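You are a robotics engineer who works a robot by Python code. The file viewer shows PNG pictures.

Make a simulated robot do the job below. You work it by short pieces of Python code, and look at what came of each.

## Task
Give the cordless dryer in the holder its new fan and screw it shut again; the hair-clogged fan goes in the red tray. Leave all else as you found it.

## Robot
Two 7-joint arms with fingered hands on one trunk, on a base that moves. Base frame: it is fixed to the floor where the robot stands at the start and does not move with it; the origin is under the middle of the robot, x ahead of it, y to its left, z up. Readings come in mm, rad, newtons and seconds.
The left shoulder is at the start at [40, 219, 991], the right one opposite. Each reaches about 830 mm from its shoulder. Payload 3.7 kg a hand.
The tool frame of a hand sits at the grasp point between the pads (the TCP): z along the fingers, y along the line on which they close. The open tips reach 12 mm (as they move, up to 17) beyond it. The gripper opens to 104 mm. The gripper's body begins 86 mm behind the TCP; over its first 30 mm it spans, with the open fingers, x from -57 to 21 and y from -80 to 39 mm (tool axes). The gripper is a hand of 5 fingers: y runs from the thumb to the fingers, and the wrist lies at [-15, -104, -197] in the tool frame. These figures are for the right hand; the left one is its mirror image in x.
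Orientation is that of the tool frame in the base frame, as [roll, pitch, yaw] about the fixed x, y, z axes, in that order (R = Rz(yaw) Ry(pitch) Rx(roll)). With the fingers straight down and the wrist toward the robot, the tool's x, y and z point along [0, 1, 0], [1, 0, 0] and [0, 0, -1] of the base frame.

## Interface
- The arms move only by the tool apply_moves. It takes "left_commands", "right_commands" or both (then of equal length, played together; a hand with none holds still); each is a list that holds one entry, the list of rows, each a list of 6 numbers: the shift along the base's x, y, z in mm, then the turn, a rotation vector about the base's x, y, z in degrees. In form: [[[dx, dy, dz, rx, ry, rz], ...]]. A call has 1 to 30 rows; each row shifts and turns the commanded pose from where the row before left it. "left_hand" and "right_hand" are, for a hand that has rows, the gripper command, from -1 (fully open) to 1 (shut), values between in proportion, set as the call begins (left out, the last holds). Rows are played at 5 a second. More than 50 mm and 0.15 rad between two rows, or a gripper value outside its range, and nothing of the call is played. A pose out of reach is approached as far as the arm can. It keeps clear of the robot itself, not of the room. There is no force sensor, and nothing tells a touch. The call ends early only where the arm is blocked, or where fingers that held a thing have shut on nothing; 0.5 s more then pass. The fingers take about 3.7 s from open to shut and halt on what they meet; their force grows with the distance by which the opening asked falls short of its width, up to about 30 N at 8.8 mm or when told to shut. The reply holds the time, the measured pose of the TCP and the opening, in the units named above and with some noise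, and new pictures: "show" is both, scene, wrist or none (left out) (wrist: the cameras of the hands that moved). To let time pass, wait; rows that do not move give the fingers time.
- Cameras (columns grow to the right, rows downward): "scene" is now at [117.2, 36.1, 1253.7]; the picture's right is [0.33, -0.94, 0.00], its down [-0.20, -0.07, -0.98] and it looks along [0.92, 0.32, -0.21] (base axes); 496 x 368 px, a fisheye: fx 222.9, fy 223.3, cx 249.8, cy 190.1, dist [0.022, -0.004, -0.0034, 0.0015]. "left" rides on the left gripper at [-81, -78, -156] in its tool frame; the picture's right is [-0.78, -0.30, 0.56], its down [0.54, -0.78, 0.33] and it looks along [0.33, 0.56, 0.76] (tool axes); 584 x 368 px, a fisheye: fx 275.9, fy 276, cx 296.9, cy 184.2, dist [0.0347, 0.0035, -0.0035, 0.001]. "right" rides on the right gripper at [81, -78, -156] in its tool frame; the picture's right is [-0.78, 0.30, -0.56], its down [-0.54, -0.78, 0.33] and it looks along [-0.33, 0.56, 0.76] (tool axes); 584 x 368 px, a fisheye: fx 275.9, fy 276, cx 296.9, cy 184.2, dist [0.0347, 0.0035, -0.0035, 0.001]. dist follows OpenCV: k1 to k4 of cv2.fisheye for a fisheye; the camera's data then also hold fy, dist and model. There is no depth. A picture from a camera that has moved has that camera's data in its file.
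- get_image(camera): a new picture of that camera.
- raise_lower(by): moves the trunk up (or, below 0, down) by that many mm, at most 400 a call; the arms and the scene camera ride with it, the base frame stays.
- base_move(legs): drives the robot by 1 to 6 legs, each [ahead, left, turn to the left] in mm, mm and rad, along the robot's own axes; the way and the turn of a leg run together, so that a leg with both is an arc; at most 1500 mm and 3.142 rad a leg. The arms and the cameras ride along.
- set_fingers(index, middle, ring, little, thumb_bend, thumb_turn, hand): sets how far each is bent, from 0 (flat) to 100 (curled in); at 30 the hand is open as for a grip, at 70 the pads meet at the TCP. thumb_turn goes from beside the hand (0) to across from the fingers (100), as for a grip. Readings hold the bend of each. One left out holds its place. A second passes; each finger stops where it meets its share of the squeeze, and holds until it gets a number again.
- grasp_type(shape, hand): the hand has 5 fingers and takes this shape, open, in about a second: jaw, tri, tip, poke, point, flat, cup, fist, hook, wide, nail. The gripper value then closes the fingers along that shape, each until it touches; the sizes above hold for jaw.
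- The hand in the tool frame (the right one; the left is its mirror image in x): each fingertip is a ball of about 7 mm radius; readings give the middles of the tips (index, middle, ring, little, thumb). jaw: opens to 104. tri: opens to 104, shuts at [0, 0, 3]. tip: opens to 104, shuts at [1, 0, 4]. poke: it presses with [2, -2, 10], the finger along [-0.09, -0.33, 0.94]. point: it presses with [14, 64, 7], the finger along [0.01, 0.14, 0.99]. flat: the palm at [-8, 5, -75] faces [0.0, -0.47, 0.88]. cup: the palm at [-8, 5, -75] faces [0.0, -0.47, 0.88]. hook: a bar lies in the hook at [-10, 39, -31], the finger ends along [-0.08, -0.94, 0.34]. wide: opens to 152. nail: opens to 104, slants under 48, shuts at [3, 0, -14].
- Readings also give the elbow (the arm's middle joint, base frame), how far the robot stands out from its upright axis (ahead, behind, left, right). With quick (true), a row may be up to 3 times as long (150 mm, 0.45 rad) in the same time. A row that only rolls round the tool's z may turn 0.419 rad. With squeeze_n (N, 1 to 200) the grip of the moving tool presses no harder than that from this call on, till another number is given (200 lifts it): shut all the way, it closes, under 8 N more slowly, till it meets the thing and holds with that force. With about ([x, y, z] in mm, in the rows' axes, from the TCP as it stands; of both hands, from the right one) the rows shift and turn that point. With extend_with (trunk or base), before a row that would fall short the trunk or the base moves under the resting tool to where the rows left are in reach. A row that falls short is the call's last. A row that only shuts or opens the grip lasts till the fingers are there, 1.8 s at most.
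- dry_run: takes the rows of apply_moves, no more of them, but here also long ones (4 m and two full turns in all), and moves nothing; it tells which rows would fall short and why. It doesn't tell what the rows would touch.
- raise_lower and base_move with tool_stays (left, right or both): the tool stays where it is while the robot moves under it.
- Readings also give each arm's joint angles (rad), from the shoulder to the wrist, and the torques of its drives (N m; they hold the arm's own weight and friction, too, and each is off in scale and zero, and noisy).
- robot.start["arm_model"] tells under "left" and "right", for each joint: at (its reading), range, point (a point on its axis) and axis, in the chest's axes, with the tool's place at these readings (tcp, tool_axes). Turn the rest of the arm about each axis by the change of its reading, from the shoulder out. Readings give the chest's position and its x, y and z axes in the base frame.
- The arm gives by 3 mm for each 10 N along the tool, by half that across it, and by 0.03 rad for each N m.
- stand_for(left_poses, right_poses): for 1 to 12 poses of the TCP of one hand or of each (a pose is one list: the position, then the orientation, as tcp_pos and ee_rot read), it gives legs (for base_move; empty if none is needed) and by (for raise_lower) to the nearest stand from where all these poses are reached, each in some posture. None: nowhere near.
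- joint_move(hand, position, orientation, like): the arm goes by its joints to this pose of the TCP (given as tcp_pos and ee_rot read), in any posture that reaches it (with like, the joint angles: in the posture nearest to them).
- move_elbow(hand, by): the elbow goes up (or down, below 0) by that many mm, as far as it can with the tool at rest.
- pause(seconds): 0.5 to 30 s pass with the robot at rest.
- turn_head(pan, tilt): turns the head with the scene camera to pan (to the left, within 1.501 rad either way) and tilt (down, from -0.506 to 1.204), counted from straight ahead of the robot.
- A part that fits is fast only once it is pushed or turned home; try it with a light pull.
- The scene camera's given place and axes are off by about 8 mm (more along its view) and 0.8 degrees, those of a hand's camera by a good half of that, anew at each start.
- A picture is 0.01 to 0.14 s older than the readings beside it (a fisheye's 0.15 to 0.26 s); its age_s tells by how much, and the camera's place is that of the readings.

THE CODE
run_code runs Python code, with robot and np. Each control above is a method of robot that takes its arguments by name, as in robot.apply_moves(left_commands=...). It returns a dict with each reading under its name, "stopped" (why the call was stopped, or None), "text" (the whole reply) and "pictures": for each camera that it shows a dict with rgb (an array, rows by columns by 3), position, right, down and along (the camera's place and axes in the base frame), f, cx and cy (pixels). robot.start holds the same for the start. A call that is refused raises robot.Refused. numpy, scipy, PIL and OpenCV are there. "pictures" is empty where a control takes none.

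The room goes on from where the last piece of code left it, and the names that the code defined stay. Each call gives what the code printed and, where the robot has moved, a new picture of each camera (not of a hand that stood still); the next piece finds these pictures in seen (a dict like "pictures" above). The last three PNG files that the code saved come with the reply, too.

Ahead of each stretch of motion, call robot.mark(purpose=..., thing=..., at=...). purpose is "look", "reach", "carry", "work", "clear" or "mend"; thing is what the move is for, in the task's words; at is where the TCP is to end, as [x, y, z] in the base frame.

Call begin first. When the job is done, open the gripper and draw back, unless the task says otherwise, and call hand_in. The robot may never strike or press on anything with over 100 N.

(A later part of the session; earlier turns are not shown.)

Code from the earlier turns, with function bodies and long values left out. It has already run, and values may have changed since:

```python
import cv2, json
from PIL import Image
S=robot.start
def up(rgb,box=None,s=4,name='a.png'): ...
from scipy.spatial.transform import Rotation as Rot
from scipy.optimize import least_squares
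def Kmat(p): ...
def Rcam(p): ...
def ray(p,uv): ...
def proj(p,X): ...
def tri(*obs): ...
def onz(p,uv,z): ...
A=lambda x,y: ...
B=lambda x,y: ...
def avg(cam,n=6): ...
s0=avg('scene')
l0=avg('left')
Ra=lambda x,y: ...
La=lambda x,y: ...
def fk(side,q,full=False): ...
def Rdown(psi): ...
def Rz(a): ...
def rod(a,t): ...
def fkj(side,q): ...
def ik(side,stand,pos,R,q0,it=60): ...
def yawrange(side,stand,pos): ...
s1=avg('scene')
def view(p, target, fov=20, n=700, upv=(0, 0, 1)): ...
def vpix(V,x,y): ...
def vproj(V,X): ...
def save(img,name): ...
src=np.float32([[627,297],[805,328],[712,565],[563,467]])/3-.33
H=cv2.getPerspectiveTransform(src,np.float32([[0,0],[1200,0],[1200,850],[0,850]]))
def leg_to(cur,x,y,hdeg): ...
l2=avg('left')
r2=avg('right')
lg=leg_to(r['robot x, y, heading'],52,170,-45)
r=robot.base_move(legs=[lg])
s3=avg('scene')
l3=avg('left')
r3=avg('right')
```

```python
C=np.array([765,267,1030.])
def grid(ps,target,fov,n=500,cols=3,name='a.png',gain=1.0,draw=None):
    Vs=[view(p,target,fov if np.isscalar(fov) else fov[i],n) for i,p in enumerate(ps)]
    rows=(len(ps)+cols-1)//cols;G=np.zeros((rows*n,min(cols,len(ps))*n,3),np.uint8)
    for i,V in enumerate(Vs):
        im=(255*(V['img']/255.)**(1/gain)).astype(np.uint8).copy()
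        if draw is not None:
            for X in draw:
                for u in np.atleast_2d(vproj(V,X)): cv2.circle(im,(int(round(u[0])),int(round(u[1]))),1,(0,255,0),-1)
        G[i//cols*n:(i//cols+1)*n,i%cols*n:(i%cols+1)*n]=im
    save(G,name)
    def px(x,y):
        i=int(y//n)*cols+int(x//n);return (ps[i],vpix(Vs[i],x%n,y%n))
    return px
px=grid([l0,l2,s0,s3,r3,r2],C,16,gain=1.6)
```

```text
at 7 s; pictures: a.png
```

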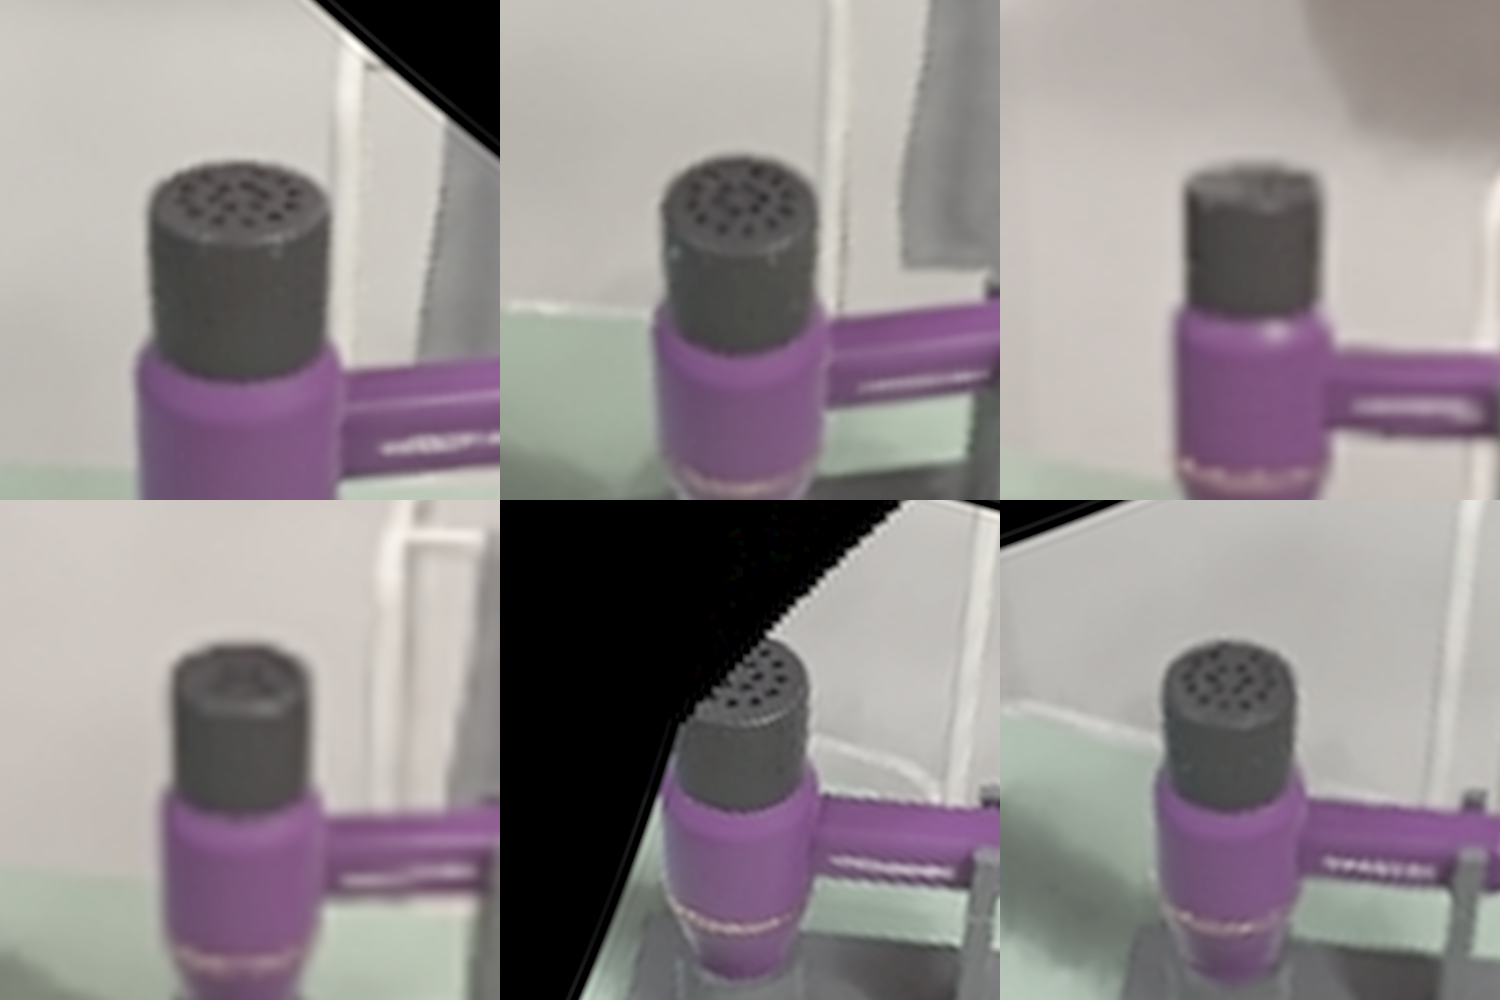

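```python
obs=[px(239,198),px(741,197),px(1253,183),px(241,675),px(742,676),px(1229,679)]
print(tri(*obs),tri(*obs[:2]),tri(obs[0],obs[1],obs[4],obs[5]))
capobs0=obs
last=r
def pose(r,side='left'): return np.array(r[side+'_tcp_pos'],float),Rot.from_euler('xyz',r[side+'_ee_rot']).as_matrix()
def psi_of(R): return np.degrees(np.arctan2(R[1,1],R[0,1]))
p,R=pose(r)
def row(p0,R0,p1,R1): return [float(v) for v in np.r_[np.array(p1,float)-p0,Rot.from_matrix(R1@R0.T).as_rotvec(degrees=True)]]
rows=[row(p,R,[760,272,1130],Rdown(-95)),[0,0,-95,0,0,0]]+[[0,0,0,0,0,20]]*12
print(robot.dry_run(left_commands=[rows])['text'])
```

```text
(array([ 774.5,  273.1, 1054. ]), [9.8, 5.7, 4.0, 3.7, 5.6, 8.4]) (array([ 786.6,  271.4, 1037.3]), [0.1, 0.1]) (array([ 777.9,  275.1, 1049.6]), [8.3, 5.8, 6.3, 8.5])
left hand would fall short: row 14 (row 14: joint 1, 2, 6 at its end (1 is at the shoulder); short by 2.0 mm and 0.105 rad; the last pose is in reach with the trunk moved by 50.0 mm; with extend_with the robot looks for a place from which the rows are in reach)
left fingertips at the last pose, as now bent (base frame): [[715.0, 308.0, 1033.0], [704.0, 294.0, 1032.0], [693.0, 281.0, 1036.0], [687.0, 267.0, 1055.0], [807.0, 235.0, 1034.0]]
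at 7 s; pictures: scene
```

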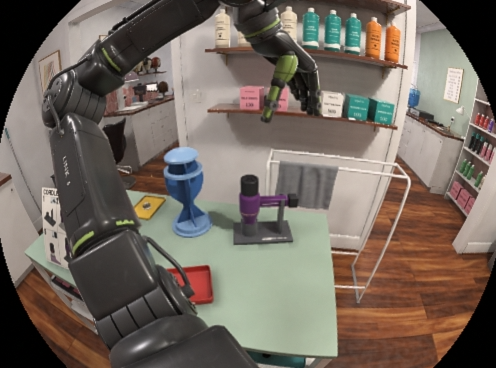

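```python
from scipy.spatial.transform import Slerp
cmd={'p':p.copy(),'R':R.copy()}
def path_rows(wps,v=28,w=6.5,p0=None,R0=None,smooth=True,n=None,rc=25):
    # wps: list of (pos,R or psi); eased, corner-rounded path
    p0=cmd['p'] if p0 is None else p0;R0=cmd['R'] if R0 is None else R0
    Ps=[np.array(p0,float)];Rs=[R0]
    for a,b in wps: Ps.append(np.array(a,float));Rs.append(Rdown(b) if np.isscalar(b) else b)
    T=[0]
    for i in range(1,len(Ps)):
        T.append(T[-1]+max(np.linalg.norm(Ps[i]-Ps[i-1])/v,np.degrees(Rot.from_matrix(Rs[i]@Rs[i-1].T).magnitude())/w,1e-3))
    T=np.array(T);Ps=np.array(Ps);sl=Slerp(T,Rot.from_matrix(np.array(Rs)))
    if n is None: n=int(np.ceil(T[-1]+(1.2 if T[-1]>1.5 else 0)))
    wv=np.ones(n)
    if n>=3: wv[0]=wv[-1]=.45
    ts=np.minimum(np.r_[0,np.cumsum(wv)/wv.sum()*T[-1]],T[-1])
    f=lambda t:np.array([np.interp(t,T,Ps[:,k]) for k in range(3)])
    Q=[]
    for t in ts:
        h=min(rc/v,t,T[-1]-t) if smooth else 0
        Q.append(np.mean([f(t+u*h) for u in np.linspace(-1,1,9)],0))
    RR=sl(ts).as_matrix()
    return [row(Q[i],RR[i],Q[i+1],RR[i+1]) for i in range(n)],Ps[-1],Rs[-1]
def brief(r):
    p,R=pose(r)
    print('t',r['time_s'],'stop',r['stopped'],'tcp',p,'err',(p-cmd['p']).round(1),'rerr',Rot.from_matrix(R@cmd['R'].T).as_rotvec(degrees=True).round(2),'psi',round(psi_of(R),1),'w',r['left_width'])
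    print('  q',r['left_joint angles'],'tau',r['left_joint torques'],'elb',r['left_elbow'],'chest',r['chest position'])
    ex=[l for l in r['text'].split('\n') if l.split(':')[0] not in S]
    if ex:print('  ',ex)
def go(wps,hand=None,v=28,w=6.5,dry=False,n=None,rc=25,quiet=False,**kw):
    global last
    rows,p1,R1=path_rows(wps,v,w,n=n,rc=rc)
    if dry: print(len(rows),robot.dry_run(left_commands=[rows])['text']);return
    if hand is not None: kw['left_hand']=hand
    last=robot.apply_moves(left_commands=[rows],**kw)
    cmd['p']=p1;cmd['R']=R1
    if not quiet: brief(last)
    return last
def grip(val,sq=None,n=1):
    global last
    kw={} if sq is None else {'squeeze_n':sq}
    last=robot.apply_moves(left_commands=[[[0]*6]*n],left_hand=val,**kw);brief(last);print('  ',last['left_bend'],last['left_fingertips']);return last
pm,Rm=pose(r)
camT=np.array([-81,-78,-156.]);camR=Rot.from_matrix(Rm.T@Rcam(l3)).as_matrix();print(Rm.T@(l3['position']-pm),camR.round(3))
def camat(p,R):
    R=Rdown(R) if np.isscalar(R) else R
    q=dict(l3);q['position']=np.array(p)+R@camT;M=R@camR;q['right'],q['down'],q['along']=M.T;return q
C=np.array([775,273,1052.])
for wp in [([700,250,1210],-70),([720,280,1200],-60),([730,290,1190],-70),([772,273,1110],-95)]:
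    print(wp,proj(camat(*wp),C).round())
print(robot.get_image(camera='left').keys())
```

```text
[ -82.81513211  -75.99038246 -156.30910296] [[-0.776  0.536  0.334]
 [-0.298 -0.777  0.554]
 [ 0.557  0.33   0.763]]
([700, 250, 1210], -70) [318. 282.]
([720, 280, 1200], -60) [328. 249.]
([730, 290, 1190], -70) [330. 247.]
([772, 273, 1110], -95) [332. 248.]
dict_keys(['stopped', 'text', 'taken', 'pictures'])
at 7 s; pictures: none, as the robot has not moved
```

```python
ps=[robot.get_image(camera='left')['pictures']['left'] for i in range(5)]
print([q['position'] for q in ps],[q['along'] for q in ps])
robot.mark(purpose="reach",thing="the cordless dryer's cap",at=[775,273,1032])
r=robot.grasp_type(shape='tri',hand='left');print(r['left_fingertips'],r['left_bend'])
cmd['p'],cmd['R']=pose(r);print(cmd['p'])
go([([730,290,1190],-70)])
l4=avg('left');s4=avg('scene')
```

```text
[array([ 424.5,  161.7, 1464.7]), array([ 424.5,  161.7, 1464.7]), array([ 424.5,  161.7, 1464.7]), array([ 424.5,  161.7, 1464.7]), array([ 424.5,  161.7, 1464.7])] [array([ 0.6268, -0.1565, -0.7633]), array([ 0.6268, -0.1565, -0.7633]), array([ 0.6268, -0.1565, -0.7633]), array([ 0.6268, -0.1565, -0.7633]), array([ 0.6268, -0.1565, -0.7633])]
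[[-8.8, 57.9, 3.0], [9.2, 59.1, 3.3], [24.5, -6.5, -52.9], [36.0, -8.6, -56.9], [-0.3, -58.9, 1.7]] [31.0, 30.0, 93.0, 93.0, 30.0, 97.0]
[ 536.5  164.  1308.7]
t 11.2 stop None tcp [ 728.2  288.5 1189.7] err [-1.8 -1.5 -0.3] rerr [ 0.12 -0.08 -0.  ] psi -70.0 w 102.0
  q [-0.049, 1.852, 0.45, 1.213, 2.103, -1.511, -0.607] tau [6.98, 13.16, 5.32, -1.45, 0.35, 0.48, -0.04] elb [470.1, 504.9, 1256.4] chest [57.5, 180.2, 1161.6]
   ["left joints allow a turn about the tool's z of: [0.873, -2.967]"]
at 11 s; pictures: scene, left
```

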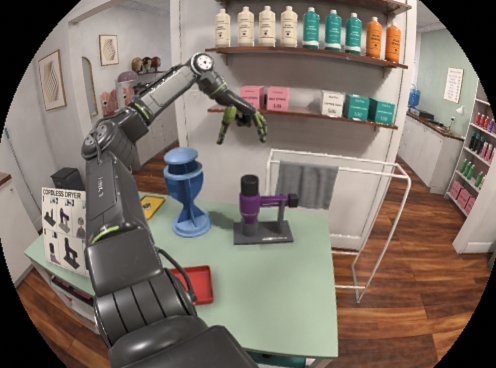

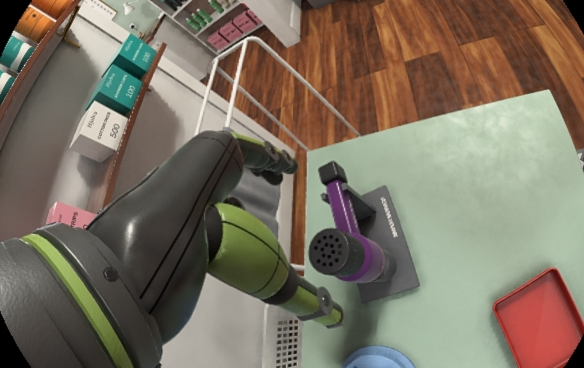

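```python
print(l4['position'],pose(last)[0]+pose(last)[1]@camT, cmd['p']+cmd['R']@camT)
up((255*(l4['rgb']/255.)**.6).astype(np.uint8),(200,110,440,340),5,'a.png')
px=grid([s4],[730,290,1220],25,n=800,name='b.png',gain=1.6)
```

```text
[ 624.4  333.1 1347.2] [ 625.20205192  333.75887251 1345.66171694] [ 627.20732654  335.59239281 1346.        ]
at 11 s; pictures: a.png, b.png
```

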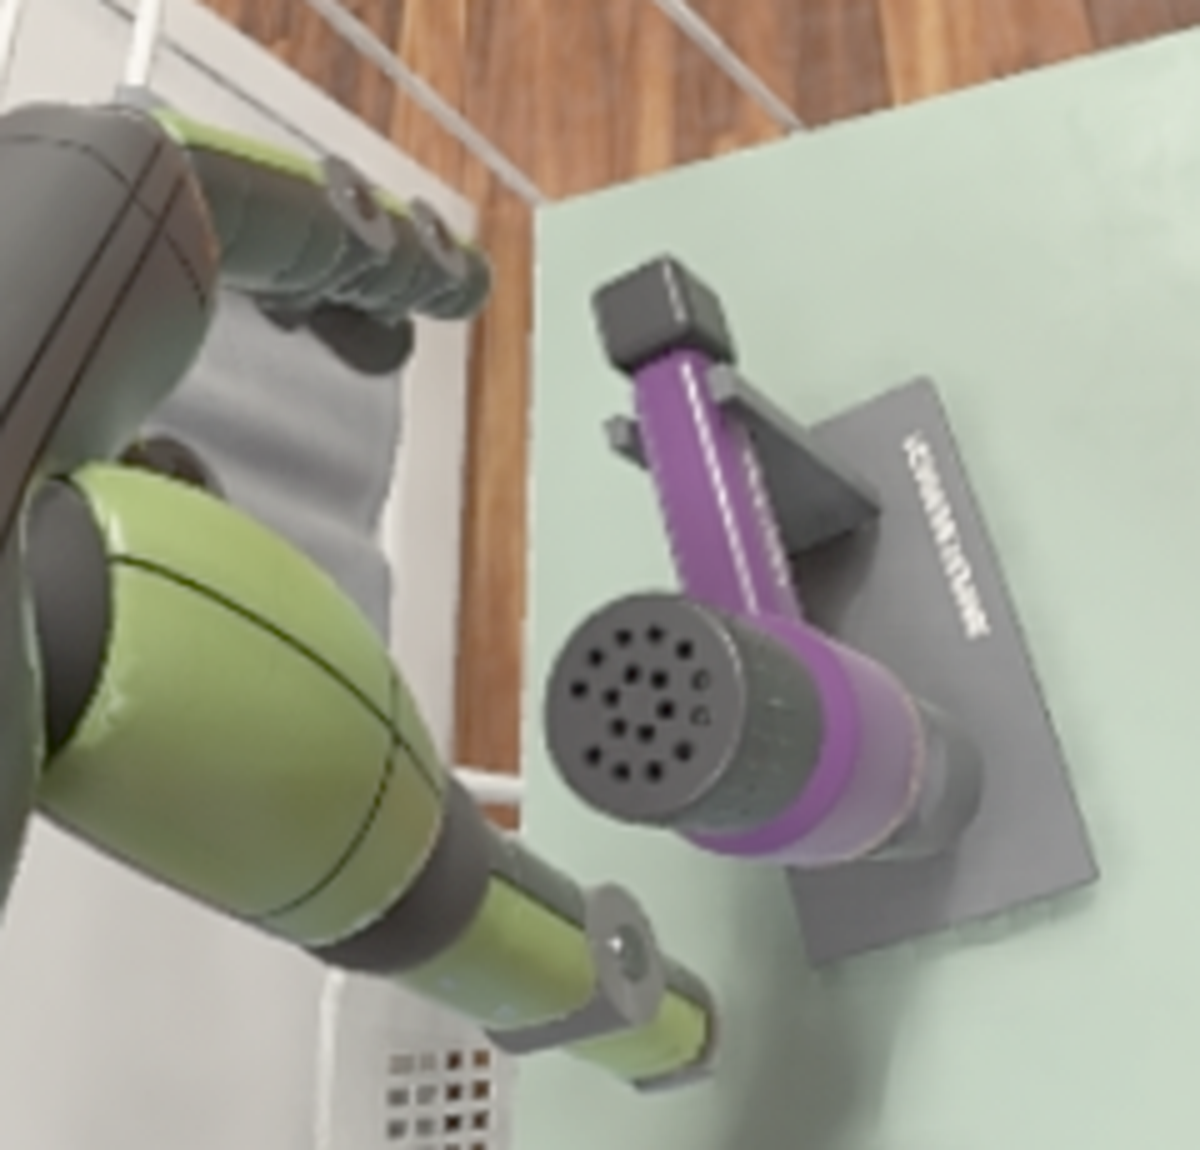

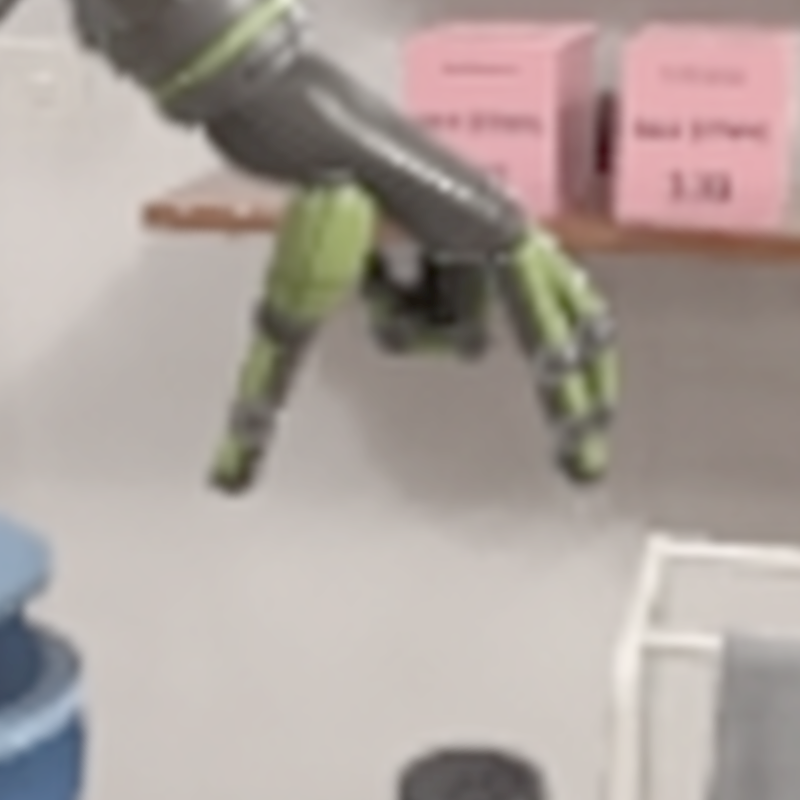

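```python
o4=(l4,(200+638.5/5-.5,110+703/5-.5))
print(tri(capobs0[0],capobs0[1],o4),tri(*capobs0,o4),onz(*o4,1050))
C=tri(*capobs0,o4,o4,o4)[0];print(C)
go([([C[0],C[1],1095],-100)],dry=True)
go([([C[0],C[1],1095],-100)])
l5=avg('left');s5=avg('scene')
print(l5['position'],pose(last)[0]+pose(last)[1]@camT, cmd['p']+cmd['R']@camT)
up((255*(l5['rgb']/255.)**.6).astype(np.uint8),(200,110,440,340),5,'a.png')
```

```text
(array([ 786. ,  271.2, 1037.7]), [0.3, 0.1, 0.4]) (array([ 777. ,  273.7, 1052.6]), [9.8, 6.4, 3.9, 3.8, 5.1, 8.3, 1.2]) [ 779.7  273.3 1050. ]
[ 777.9  273.8 1052.1]
6 every row is in reach
left fingertips at the last pose, as now bent (base frame): [[758.0, 217.0, 1092.0], [775.0, 213.0, 1091.0], [802.0, 275.0, 1150.0], [813.0, 275.0, 1156.0], [787.0, 332.0, 1094.0]]
t 13.0 stop None tcp [ 776.7  272.8 1096.8] err [-1.2 -1.   1.8] rerr [ 0.17 -0.2   0.03] psi -100.0 w 102.0
  q [-0.792, 2.037, 0.623, 0.688, 2.587, -1.621, -1.464] tau [10.08, 10.39, 3.95, -2.76, 0.85, 0.14, 0.02] elb [519.2, 419.2, 1260.1] chest [57.6, 180.2, 1161.6]
   ["left joints allow a turn about the tool's z of: [0.175, -3.665]"]
[ 709.7  363.4 1252.9] [ 709.86819357  363.17381905 1252.83551673] [ 711.67512986  364.68050713 1251.        ]
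at 13 s; pictures: scene, left, a.png
```

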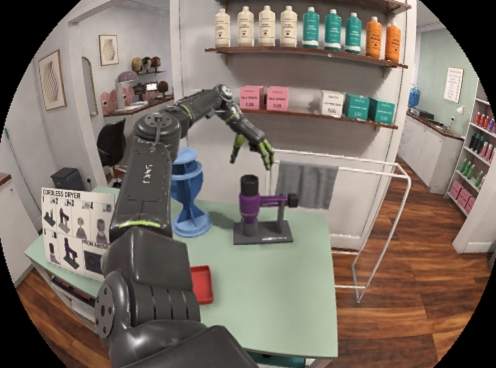

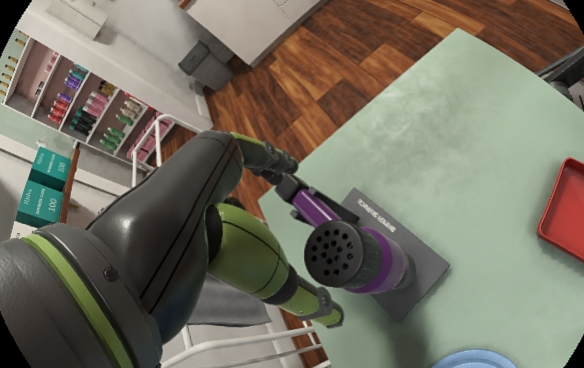

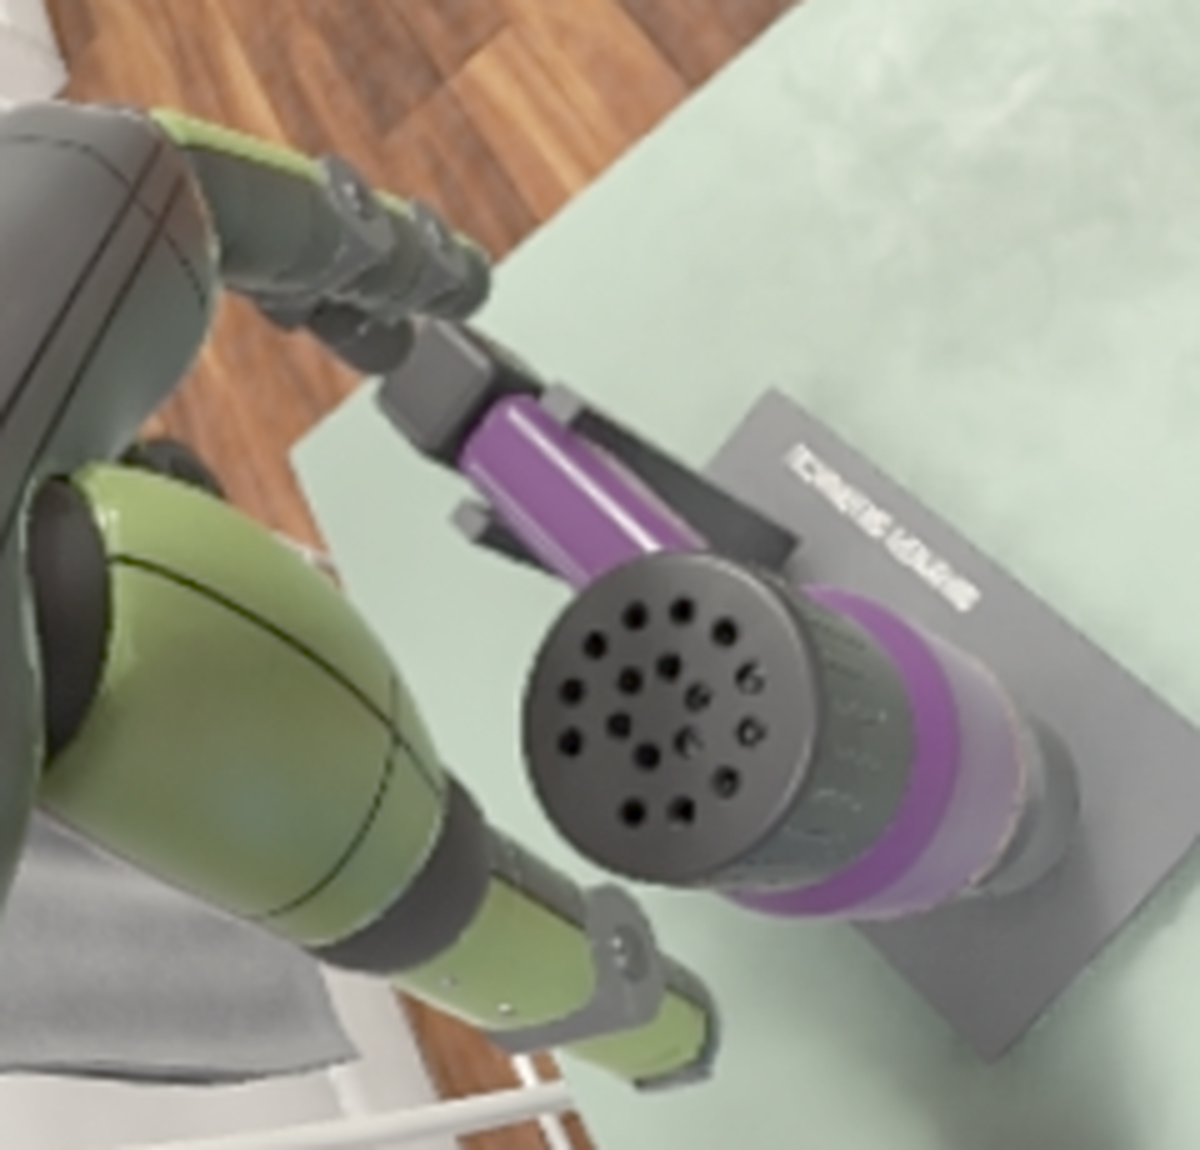

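```python
sift=cv2.SIFT_create(nfeatures=3000,contrastThreshold=0.012)
LM=np.ones((368,584),np.uint8)*255
cv2.fillPoly(LM,[np.int32([[0,232],[80,220],[150,165],[200,124],[240,126],[304,155],[304,180],[262,198],[285,245],[298,272],[335,283],[350,320],[335,334],[290,322],[250,305],[215,290],[190,340],[170,368],[0,368]])],0)
yy,xx=np.mgrid[:368,:584];LM[np.hypot(xx-297,yy-184)>300]=0
RM=np.roll(LM[:,::-1],10,1).copy();RM[np.hypot(xx-297,yy-184)>300]=0
def rays_cam(p,uv):
    uv=np.atleast_2d(uv);x=(uv[:,0]-p['cx'])/p['f'];y=(uv[:,1]-p['cy'])/p['fy'];td=np.hypot(x,y);k=p['dist'];t=td.copy()
    for i in range(8): t-=(t*(1+k[0]*t**2+k[1]*t**4+k[2]*t**6+k[3]*t**8)-td)/(1+3*k[0]*t**2+5*k[1]*t**4+7*k[2]*t**6+9*k[3]*t**8)
    s=np.sin(t)/np.maximum(td,1e-9);return np.stack([x*s,y*s,np.cos(t)],1)
def feats(p,mask):
    g=cv2.resize(cv2.cvtColor(p['rgb'],cv2.COLOR_RGB2GRAY),None,fx=2,fy=2,interpolation=cv2.INTER_CUBIC)
    g=(255*(g/255.)**.7).astype(np.uint8)
    k,d=sift.detectAndCompute(g,None if mask is None else cv2.resize(mask,None,fx=2,fy=2,interpolation=0))
    uv=(np.array([a.pt for a in k])-0.25+.5)/2-.5
    d=np.sqrt(d/d.sum(1,keepdims=True))
    return uv,d
def orth(M): return Rot.from_matrix(M).as_matrix()
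views={}
def addview(name,p,cam,mask='def'):
    if isinstance(mask,str): mask={'l':LM,'r':RM,'s':None}[cam]
    uv,d=feats(p,mask);views[name]=dict(p=p,cam=cam,uv=uv,d=d,rc=rays_cam(p,uv),R=orth(Rcam(p)),o=np.array(p['position']))
for n_ in ['l0','l2','l3','l4','l5','r0','r2','r3']: addview(n_,globals()[n_],n_[0])
def match(a,b,gate=1.3):
    A_,B_=views[a],views[b];da=A_['rc']@A_['R'].T;db=B_['rc']@B_['R'].T;t=B_['o']-A_['o'];t/=np.linalg.norm(t)
    n=np.cross(t,da);n/=np.linalg.norm(n,axis=1,keepdims=True)
    ok=np.abs(n@db.T)<np.radians(gate)
    ok&=(da@t)[:,None]>(db@t)[None,:]-.005
    ok&=(da@db.T)>0.4
    D=np.sqrt(np.maximum(2-2*A_['d']@B_['d'].T,0));D2=np.where(ok,D,9)
    j=D2.argmin(1);srt=np.sort(D2,1);i=np.arange(len(j))
    g=(srt[:,0]<.42)&(srt[:,0]<.72*srt[:,1])&(D2.argmin(0)[j]==i)&(srt[:,0]<=D.min(1)*1.05)
    return i[g],j[g]
import itertools
M={}
for a,b in itertools.combinations(views,2):
    M[a,b]=match(a,b)
print({k:len(v[0]) for k,v in M.items()})
```

```text
{('l0', 'l2'): 449, ('l0', 'l3'): 67, ('l0', 'l4'): 32, ('l0', 'l5'): 6, ('l0', 'r0'): 98, ('l0', 'r2'): 71, ('l0', 'r3'): 41, ('l2', 'l3'): 111, ('l2', 'l4'): 37, ('l2', 'l5'): 22, ('l2', 'r0'): 96, ('l2', 'r2'): 145, ('l2', 'r3'): 79, ('l3', 'l4'): 237, ('l3', 'l5'): 164, ('l3', 'r0'): 109, ('l3', 'r2'): 161, ('l3', 'r3'): 195, ('l4', 'l5'): 326, ('l4', 'r0'): 81, ('l4', 'r2'): 80, ('l4', 'r3'): 92, ('l5', 'r0'): 103, ('l5', 'r2'): 78, ('l5', 'r3'): 67, ('r0', 'r2'): 498, ('r0', 'r3'): 123, ('r2', 'r3'): 139}
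at 13 s; pictures: none, as the robot has not moved
```

```python
from scipy.sparse import lil_matrix
def corrected(v,mt,dv):
    R=Rot.from_rotvec(dv[3:]*1e-3).as_matrix()@v['R']
    return v['o']+dv[:3]+R@mt[:3], R@Rot.from_rotvec(mt[3:]*1e-3).as_matrix()
CAL={'l':np.zeros(6),'r':np.zeros(6),'s':np.zeros(6)};DV={}
def epi_fit(names,sp=1.0,sr=1.5):
    def unpack(x): return {'l':x[:6],'r':x[6:12],'s':x[12:18]},{n:x[18+6*i:24+6*i] for i,n in enumerate(names)}
    prs=[k for k in M if k[0] in names and k[1] in names and len(M[k][0])]
    def res(x,raw=False):
        mt,dv=unpack(x);PO={n:corrected(views[n],mt[views[n]['cam']],dv[n]) for n in names};out=[]
        for a,b in prs:
            i,j=M[a,b];da=views[a]['rc'][i]@PO[a][1].T;db=views[b]['rc'][j]@PO[b][1].T;t=PO[b][0]-PO[a][0];t/=np.linalg.norm(t)
            na=np.cross(t,da);nb=np.cross(t,db)
            out.append((na*db).sum(1)/np.sqrt((na**2).sum(1)+(nb**2).sum(1))*276)
        if raw:return dict(zip(prs,out))
        e=np.concatenate(out)/sig;e=np.sign(e)*np.sqrt(4*np.log1p(e**2/4))
        pri=[x[:3]/3,x[3:6]/6,x[6:9]/3,x[9:12]/6,x[12:15]/6,x[15:18]/10]+[np.r_[dv[n][:3]/sp,dv[n][3:]/sr] for n in names]
        return np.concatenate([e]+pri)
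    x=np.r_[CAL['l'],CAL['r'],CAL['s'],np.concatenate([DV.get(n,np.zeros(6)) for n in names])]
    for sig in(1.0,.3): sol=least_squares(res,x,max_nfev=25);x=sol.x
    mt,dv=unpack(x);CAL.update(mt);DV.update(dv)
    sd=np.sqrt(np.diag(np.linalg.inv(sol.jac.T@sol.jac)))
    E=res(x,True);e=np.concatenate(list(E.values()));print('med',np.median(np.abs(e)),'inl',(np.abs(e)<.8).mean())
    print('l',mt['l'].round(2),sd[:6].round(2));print('r',mt['r'].round(2),sd[6:12].round(2))
    return E
E=epi_fit(list(views))
for n_ in views:print(n_,DV[n_].round(1))
def cp(p,cam='l',name=None):
    for n_,v in views.items():
        if v['p'] is p:name=n_;cam=v['cam']
    o,R=corrected(dict(o=np.array(p['position']),R=orth(Rcam(p))),CAL[cam],DV.get(name,np.zeros(6)))
    q=dict(p);q['position']=o;q['right'],q['down'],q['along']=R.T;return q
o5=(l5,(200+658.5/5-.5,110+710.5/5-.5))
ob=[(cp(a),b) for a,b in [capobs0[0],capobs0[1],capobs0[5],o4,o5]]
print(tri(*ob),tri(*ob[3:]),tri(o4,o5))
```

```text
med 0.1489272615366254 inl 0.8545994065281899
l [-1.93  1.42 -2.4   0.77 -2.71 -6.14] [1.45 1.21 1.78 1.77 1.38 2.28]
r [ -0.52   0.79   2.44 -11.01   4.49   1.08] [1.47 1.2  1.79 1.96 1.46 2.31]
l0 [-0.5  0.4 -0.4 -1.1  0.   0.3]
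l2 [ 0.6  1.2 -1.2  0.7 -1.  -1.9]
l3 [-0.8 -1.5  1.3  1.3 -1.1  1.9]
l4 [-0.5  0.9 -0.2  1.   3.   1.5]
l5 [ 0.4 -0.4  0.8 -1.6 -0.7 -1.5]
r0 [ 0.4 -0.6  0.3 -0.1  1.3 -0.4]
r2 [-0.5 -0.8 -0.4  0.  -0.5  0.5]
r3 [ 1.1  0.8 -0.2 -0.5 -0.  -0.6]
(array([ 784.6,  275.1, 1042.3]), [0.7, 0.9, 0.1, 0.6, 0.2]) (array([ 785.5,  274.2, 1039.9]), [0.1, 0.1]) (array([ 785.5,  271.8, 1035.1]), [2.2, 2.2])
at 13 s; pictures: none, as the robot has not moved
```

```python
W=lambda w:float(1-w/52)
go([([785.8,275.6,1068],-100),([785.8,275.6,1021],-100)],hand=W(82),v=20,rc=10)
l6=avg('left');s6=avg('scene')
print(l6['position'],pose(last)[0]+pose(last)[1]@camT, cmd['p']+cmd['R']@camT,last['left_fingertips'])
def crop(p,name='a.png',box=(200,110,440,340),s=5,g=.6,pts=None):
    im=Image.fromarray((255*(p['rgb']/255.)**g).astype(np.uint8)).crop(box);im=np.array(im.resize((im.width*s,im.height*s),Image.LANCZOS))
    if pts is not None:
        for k,P_ in enumerate(pts):
            for u in np.atleast_2d(P_): cv2.circle(im,(int(round((u[0]+.5-box[0])*s-.5)),int(round((u[1]+.5-box[1])*s-.5))),1,[(255,0,0),(0,255,255),(255,255,0),(0,80,255)][k%4],-1)
    save(im,name);return lambda x,y:(box[0]+(x+.5)/s-.5,box[1]+(y+.5)/s-.5)
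cc=crop(l6)
```

```text
t 14.5 stop None tcp [ 785.9  275.  1021.6] err [ 0.1 -0.6  0.6] rerr [ 0.3  -0.17  0.03] psi -100.0 w 84.5
  q [-0.949, 1.979, 0.646, 0.742, 2.62, -1.487, -1.55] tau [10.45, 8.92, 4.3, -2.85, 0.87, -0.01, -0.04] elb [526.4, 424.0, 1230.4] chest [58.0, 180.0, 1161.6]
   ["left joints allow a turn about the tool's z of: [0.175, -3.665]"]
[ 717.5  364.3 1176.5] [ 719.16747068  365.03886094 1177.87147229] [ 719.57512986  366.48050713 1177.        ] [[-9.2, 48.3, 3.5], [8.6, 47.3, 3.9], [24.2, -6.8, -55.1], [35.8, -8.7, -62.2], [0.2, -48.5, 3.1]]
at 14 s; pictures: scene, left, a.png
```

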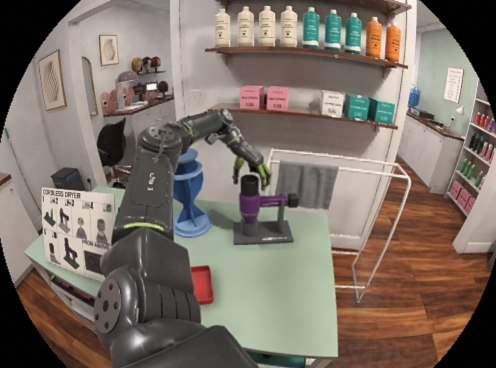

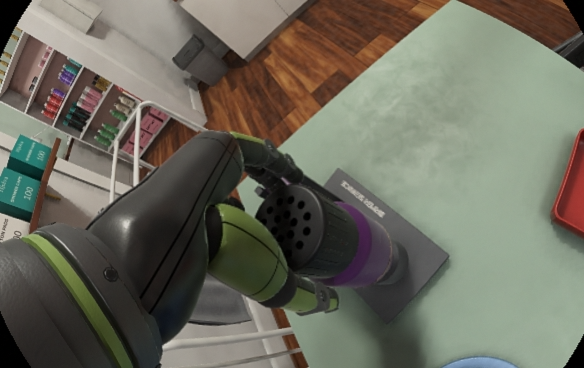

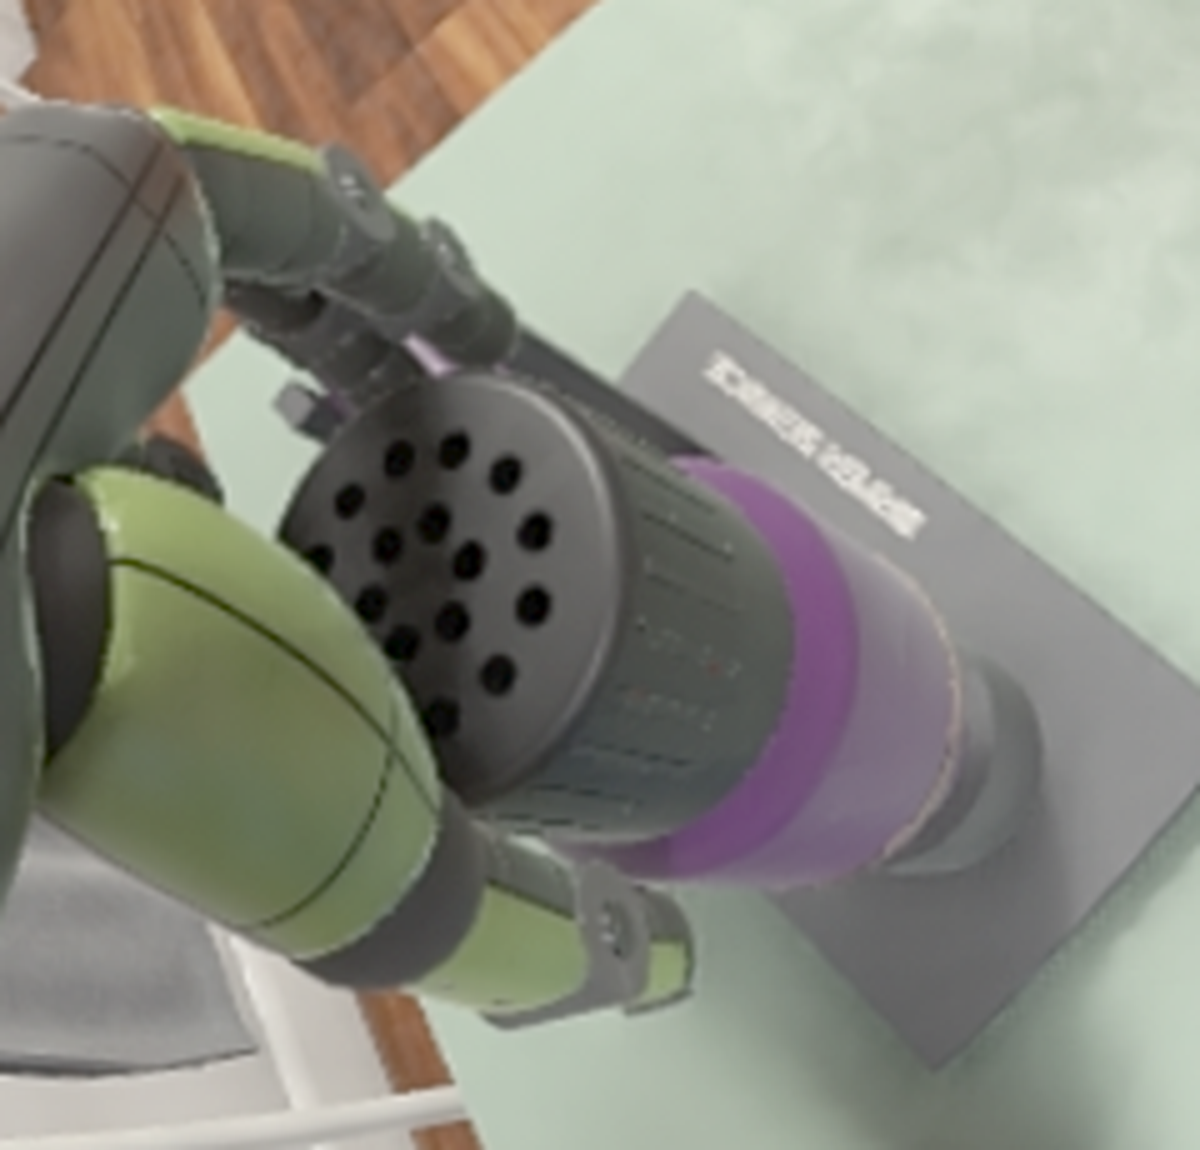

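```python
addview('l6',l6,'l')
for a in list(views)[:-1]: M[a,'l6']=match(a,'l6')
E=epi_fit(list(views))
def refine_dark(p,uv,rad):
    g=cv2.cvtColor(p['rgb'],cv2.COLOR_RGB2GRAY).astype(np.float32);uv=np.array(uv,float)
    a=np.linspace(-rad,rad,21);X,Y=np.meshgrid(a,a);m=np.hypot(X,Y)<=rad
    for i in range(6):
        v=cv2.remap(g,(X+uv[0]).astype(np.float32),(Y+uv[1]).astype(np.float32),cv2.INTER_LINEAR)
        th=(np.percentile(v[m],75)*.7+v[m].min()*.3);w=np.clip(th-v,0,None)*m
        if w.sum()<=0:break
        uv+=[(w*X).sum()/w.sum(),(w*Y).sum()/w.sum()]
    return uv
# order: counterclockwise in the picture, outer ring starting after the gap
h4=dict(o=[(593,755),(621,771),(654,770),(683,750),(700,716),(701,679),(685,649),(655,634),(623,637),(595,657),(578,689)],i=[(619,727),(645,733),(665,709),(659,679),(632,674),(612,697)])
h5=dict(o=[(632,812),(681,810),(726,781),(750,732),(750,678),(724,632),(682,610),(635,615),(595,645),(571,690),(570,741)],i=[(647,755),(688,742),(698,696),(669,667),(630,681),(619,724)])
h6=dict(o=[None,(440,716),(497,675),(533,606),(535,531),(506,473),(454,449),(399,459),(349,499),None,None],i=[(402,642),(452,621),(468,561),(433,522),(387,545),(371,604)])
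for nm,pp,hh,rad in(('l4',l4,h4,2.6),('l5',l5,h5,3.8),('l6',l6,h6,5)):
    q=cp(pp)
    for k in 'oi':
        hh[k+'uv']=[None if u is None else refine_dark(pp,cc(*u),rad) for u in hh[k]]
        X=np.array([onz(q,u,1041)[:2] for u in hh[k+'uv'] if u is not None])
        f=least_squares(lambda z:np.hypot(*(X-z[:2]).T)-z[2],[785,274,12]).x
        print(nm,k,f.round(2),np.degrees(np.arctan2(X[:,1]-f[1],X[:,0]-f[0])).round())
```

```text
med 0.1358036268548858 inl 0.870494807574832
l [-1.8   1.25 -2.52  1.03 -2.63 -4.93] [1.43 1.15 1.76 1.68 1.29 2.17]
r [ -0.32   1.11   2.56 -11.4    4.04   1.94] [1.47 1.18 1.79 1.88 1.39 2.21]
l4 o [784.99 273.93  17.91] [  43.   74.  103.  132.  163. -168. -139. -109.  -79.  -49.  -18.]
l4 i [784.62 274.     8.04] [  43.  103.  161. -138.  -78.  -18.]
l5 o [785.01 274.42  18.07] [  43.   73.  104.  132.  164. -169. -139. -109.  -79.  -49.  -18.]
l5 i [785.   274.15   7.77] [  46.   99.  159. -141.  -80.  -16.]
l6 o [784.72 274.97  18.07] [  70.  102.  132.  162. -168. -137. -109.  -79.]
l6 i [784.73 274.95   7.84] [  43.  101.  162. -136.  -80.  -18.]
at 14 s; pictures: none, as the robot has not moved
```

```python
robot.mark(purpose="work",thing="unscrew the dryer's cap",at=[785,275,1023])
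grip(1)
l7=avg('left',4);r7=last;cc=crop(l7,'a.png')
```

```text
t 17.4 stop None tcp [ 785.6  275.4 1021.4] err [-0.2 -0.2  0.4] rerr [ 0.18 -0.15  0.15] psi -99.9 w 43.7
  q [-0.944, 1.974, 0.644, 0.747, 2.618, -1.485, -1.55] tau [11.22, 7.78, 3.86, -2.87, 0.39, -0.12, 0.0] elb [525.7, 427.6, 1228.0] chest [59.4, 180.3, 1161.2]
   ["left joints allow a turn about the tool's z of: [0.175, -3.665]"]
   [52.0, 52.0, 100.0, 100.0, 55.0, 100.0] [[-8.5, 30.2, 3.8], [9.0, 30.5, 3.5], [25.1, -5.9, -64.5], [37.2, -6.1, -70.3], [-0.9, -36.5, 2.4]]
at 17 s; pictures: scene, left, a.png
```

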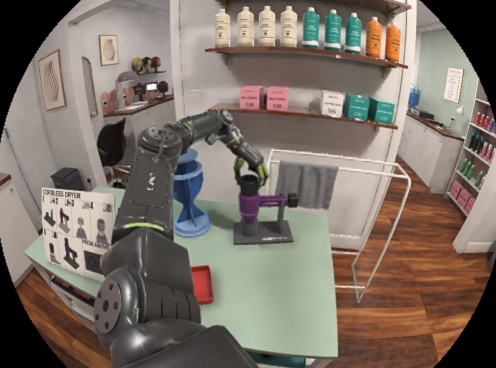

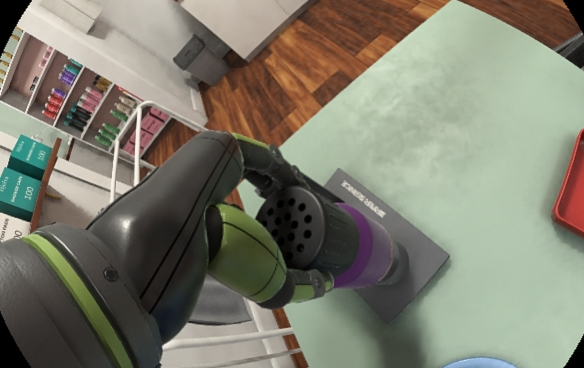

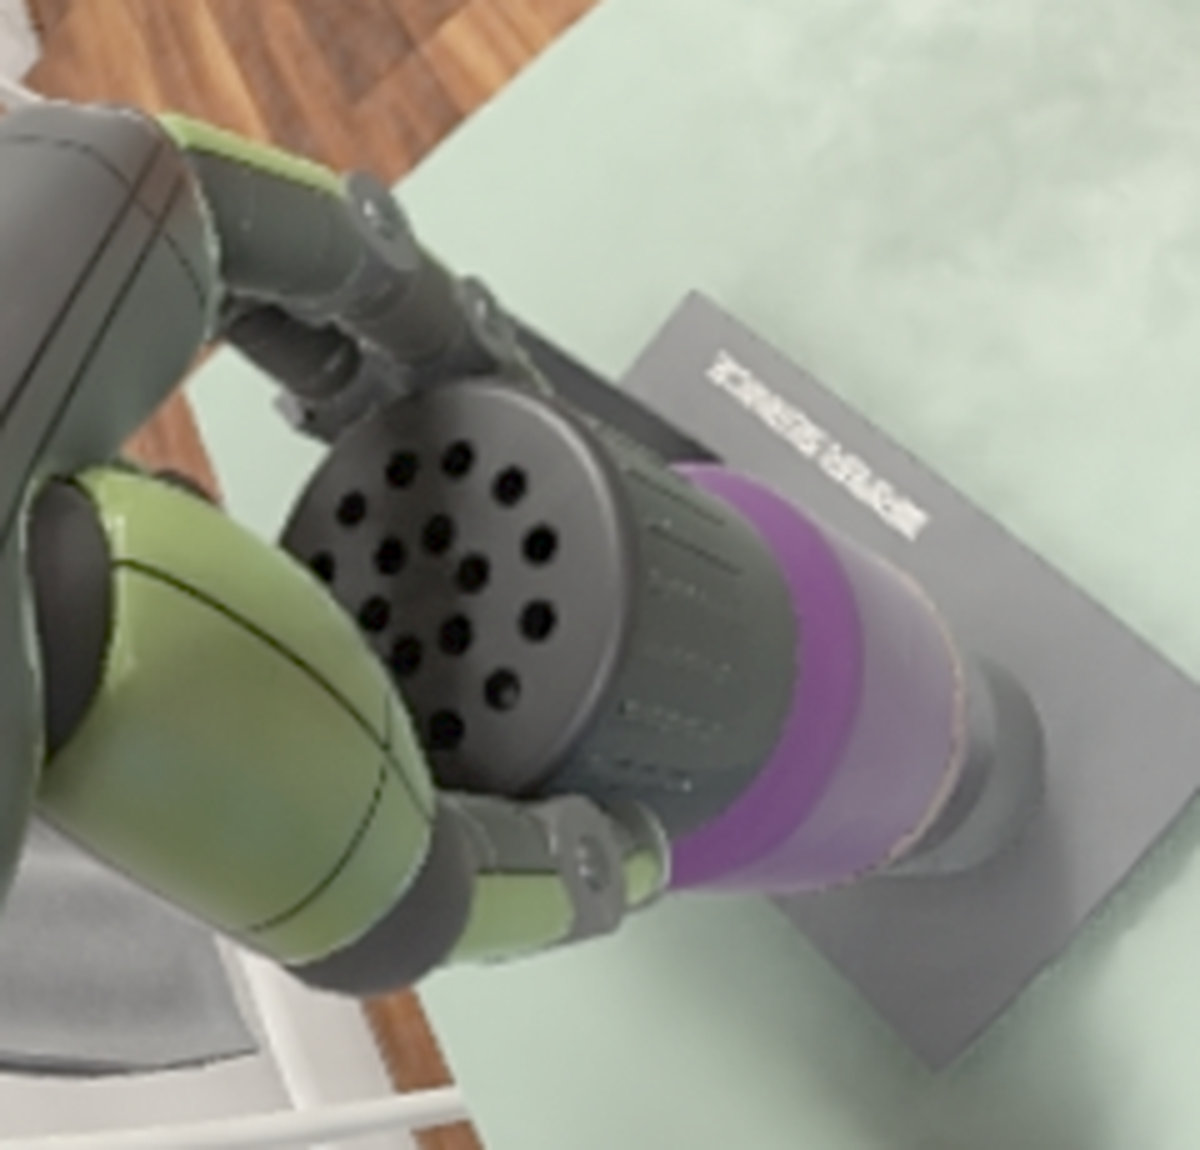

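```python
ang=np.radians(np.arange(1,12)*30.);ai=np.radians(30+np.arange(6)*60.)
HOLES=np.r_[np.c_[18.05*np.cos(ang),18.05*np.sin(ang),0*ang],np.c_[7.85*np.cos(ai),7.85*np.sin(ai),0*ai]]
camR=orth(np.mean([pose(a)[1].T@Rcam(b) for a,b in [(S,S['pictures']['left']),(r7,l7)]]+[camR],0))
def toolcam(p):
    q=dict(p);q['position']=camT+camR@CAL['l'][:3];R=camR@Rot.from_rotvec(CAL['l'][3:]*1e-3).as_matrix();q['right'],q['down'],q['along']=R.T;return q
def toolpose(p):
    R=orth(Rcam(p))@camR.T;return np.array(p['position'])-R@camT,R
FLIP=np.diag([1.,-1,-1])
def capfit(p,c0,yaw0=None,verbose=True,tilt_sd=1.5):
    # cap top centre in the tool frame; yaw: angle of the gap, counterclockwise seen from above, from tool x
    q=toolcam(p);rgb=p['rgb'].astype(np.float32);g=cv2.cvtColor(p['rgb'],cv2.COLOR_RGB2GRAY).astype(np.float32)
    def pts(x): return x[:3]+HOLES@(Rot.from_rotvec([x[4],x[5],0],degrees=True).as_matrix()@FLIP@Rz(x[3])).T
    d=np.linalg.norm(np.array(c0)-q['position']);rad=860/d
    lg=np.log(g+6);dog=cv2.GaussianBlur(lg,(0,0),rad*.33)-cv2.GaussianBlur(lg,(0,0),rad*.9)
    best=(9,None);dd=np.arange(-6,6.1,.75);G=np.array([[a,b,0] for a in dd for b in dd])
    for yw in (np.arange(0,360,3.) if yaw0 is None else yaw0+np.arange(-27,28,3.)):
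        P_=pts(np.r_[c0,yw,0,0]);uv=proj(q,P_[None]+G[:,None]).astype(np.float32)
        s=np.clip(cv2.remap(dog,uv[...,0],uv[...,1],cv2.INTER_LINEAR),-.4,.2).mean(1);k=s.argmin()
        if s[k]<best[0]:best=(s[k],np.r_[c0+G[k],yw,0,0])
    x=best[1]
    for it in range(3):
        uv=proj(q,pts(x));ob=np.array([refine_dark(p,u,rad) for u in uv])
        sc=cv2.remap(dog,ob[:,:1].astype(np.float32),ob[:,1:].astype(np.float32),cv2.INTER_LINEAR)[:,0]
        a=np.linspace(0,2*np.pi,12,endpoint=False);ring=(ob[:,None]+rad*np.c_[np.cos(a),np.sin(a)]).astype(np.float32)
        col=cv2.remap(rgb,ring[...,0],ring[...,1],cv2.INTER_LINEAR);grn=(col[...,1]-col[...,2]).max(1)
        ok=(np.linalg.norm(ob-uv,axis=1)<rad*.5)&(sc<.45*np.median(sc[sc<0]))&(grn<14)
        sol=least_squares(lambda z:np.r_[((proj(q,pts(z))-ob)[ok]/.2).ravel(),z[4:]/tilt_sd],x,loss='soft_l1');x=sol.x
    T,R=toolpose(p);w=T+R@x[:3];gdir=R@FLIP@Rz(x[3])@[1,0,0]
    if verbose: print('cap in tool',x.round(1),'n',ok.sum(),'rms',np.sqrt(np.mean((proj(q,pts(x))-ob)[ok]**2)).round(2),'world',w.round(1),'gap at',np.degrees(np.arctan2(gdir[1],gdir[0])).round(1))
    return x
capfit(l5,[-7,-3,55],22);capfit(l6,[0,0,-20],22);x7=capfit(l7,[0,-2,-20],22)
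AX=np.array([785.6,275.4]) # axis in commanded coordinates
def at_axis(z,psi,off=(0,0),ax=None):
    ax=AX if ax is None else ax
    return (np.r_[ax,z]-Rdown(psi)@np.r_[off,0],psi)
def turn(psi0,psi1,z0,z1,off,step=12,hand=None,dry=False,off1=None,**kw):
    global last
    n=int(np.ceil(abs(psi1-psi0)/step+1));wv=np.ones(n);wv[0]=wv[-1]=.5;ts=np.cumsum(wv)/wv.sum()
    p0,R0=cmd['p'],cmd['R'];rows=[];off=np.array(off,float);off1=off if off1 is None else np.array(off1,float)
    e0=p0-at_axis(z0,psi0,off)[0]
    for i,t in enumerate(ts):
        p1,ps=at_axis(z0+(z1-z0)*t,psi0+(psi1-psi0)*t,off+(off1-off)*t);p1=p1+e0*max(0,1-(i+1)/min(3,n));R1=Rdown(ps);rows.append(row(p0,R0,p1,R1));p0,R0=p1,R1
    if dry:print(robot.dry_run(left_commands=[rows])['text']);return
    if hand is not None: kw['left_hand']=hand
    last=robot.apply_moves(left_commands=[rows],**kw);cmd['p'],cmd['R']=p0,R0;brief(last);print('  ',last['left_fingertips']);return last
OFF=(0.4,-2.1)
turn(-100,-70,1021,1021.2,OFF,step=6)
l8=avg('left',4);r8=last;s8=avg('scene',4);cc=crop(l8,'a.png');capfit(l8,[0,-2,-20],22)
px=grid([s6,s8],[785,230,920],35,n=700,name='b.png',gain=1.3)
```

```text
cap in tool [-11.   -0.7  44.5  21.1   0.9   0.1] n 4 rms 0.69 world [ 766.   276.3 1052.1] gap at 11.2
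cap in tool [  0.3  -0.3 -20.9  21.6   0.   -0.5] n 12 rms 0.19 world [ 784.3  274.6 1040.9] gap at 11.7
cap in tool [  0.1  -2.3 -21.5  21.   -0.2  -0.6] n 13 rms 0.2 world [ 784.6  275.7 1040.9] gap at 11.1
t 19.0 stop None tcp [ 784.2  273.5 1020.2] err [-1.7  0.2 -1. ] rerr [0.26 0.22 0.05] psi -69.9 w 43.1
  q [-0.517, 1.756, 0.482, 1.18, 2.194, -1.133, -0.836] tau [8.79, 12.48, 6.14, -0.85, 0.73, 0.3, 0.15] elb [495.5, 491.2, 1209.0] chest [58.3, 181.3, 1161.9]
   ["left joints allow a turn about the tool's z of: [0.698, -3.142]"]
   [[-8.5, 30.2, 3.8], [9.0, 30.5, 3.5], [24.7, -3.5, -66.1], [37.2, -6.1, -70.3], [-2.4, -37.1, 3.7]]
cap in tool [ -0.5  -2.3 -20.7  22.1  -0.9   1.3] n 13 rms 0.2 world [ 782.6  274.3 1040.7] gap at 42.3
at 19 s; pictures: scene, left, a.png, b.png
```

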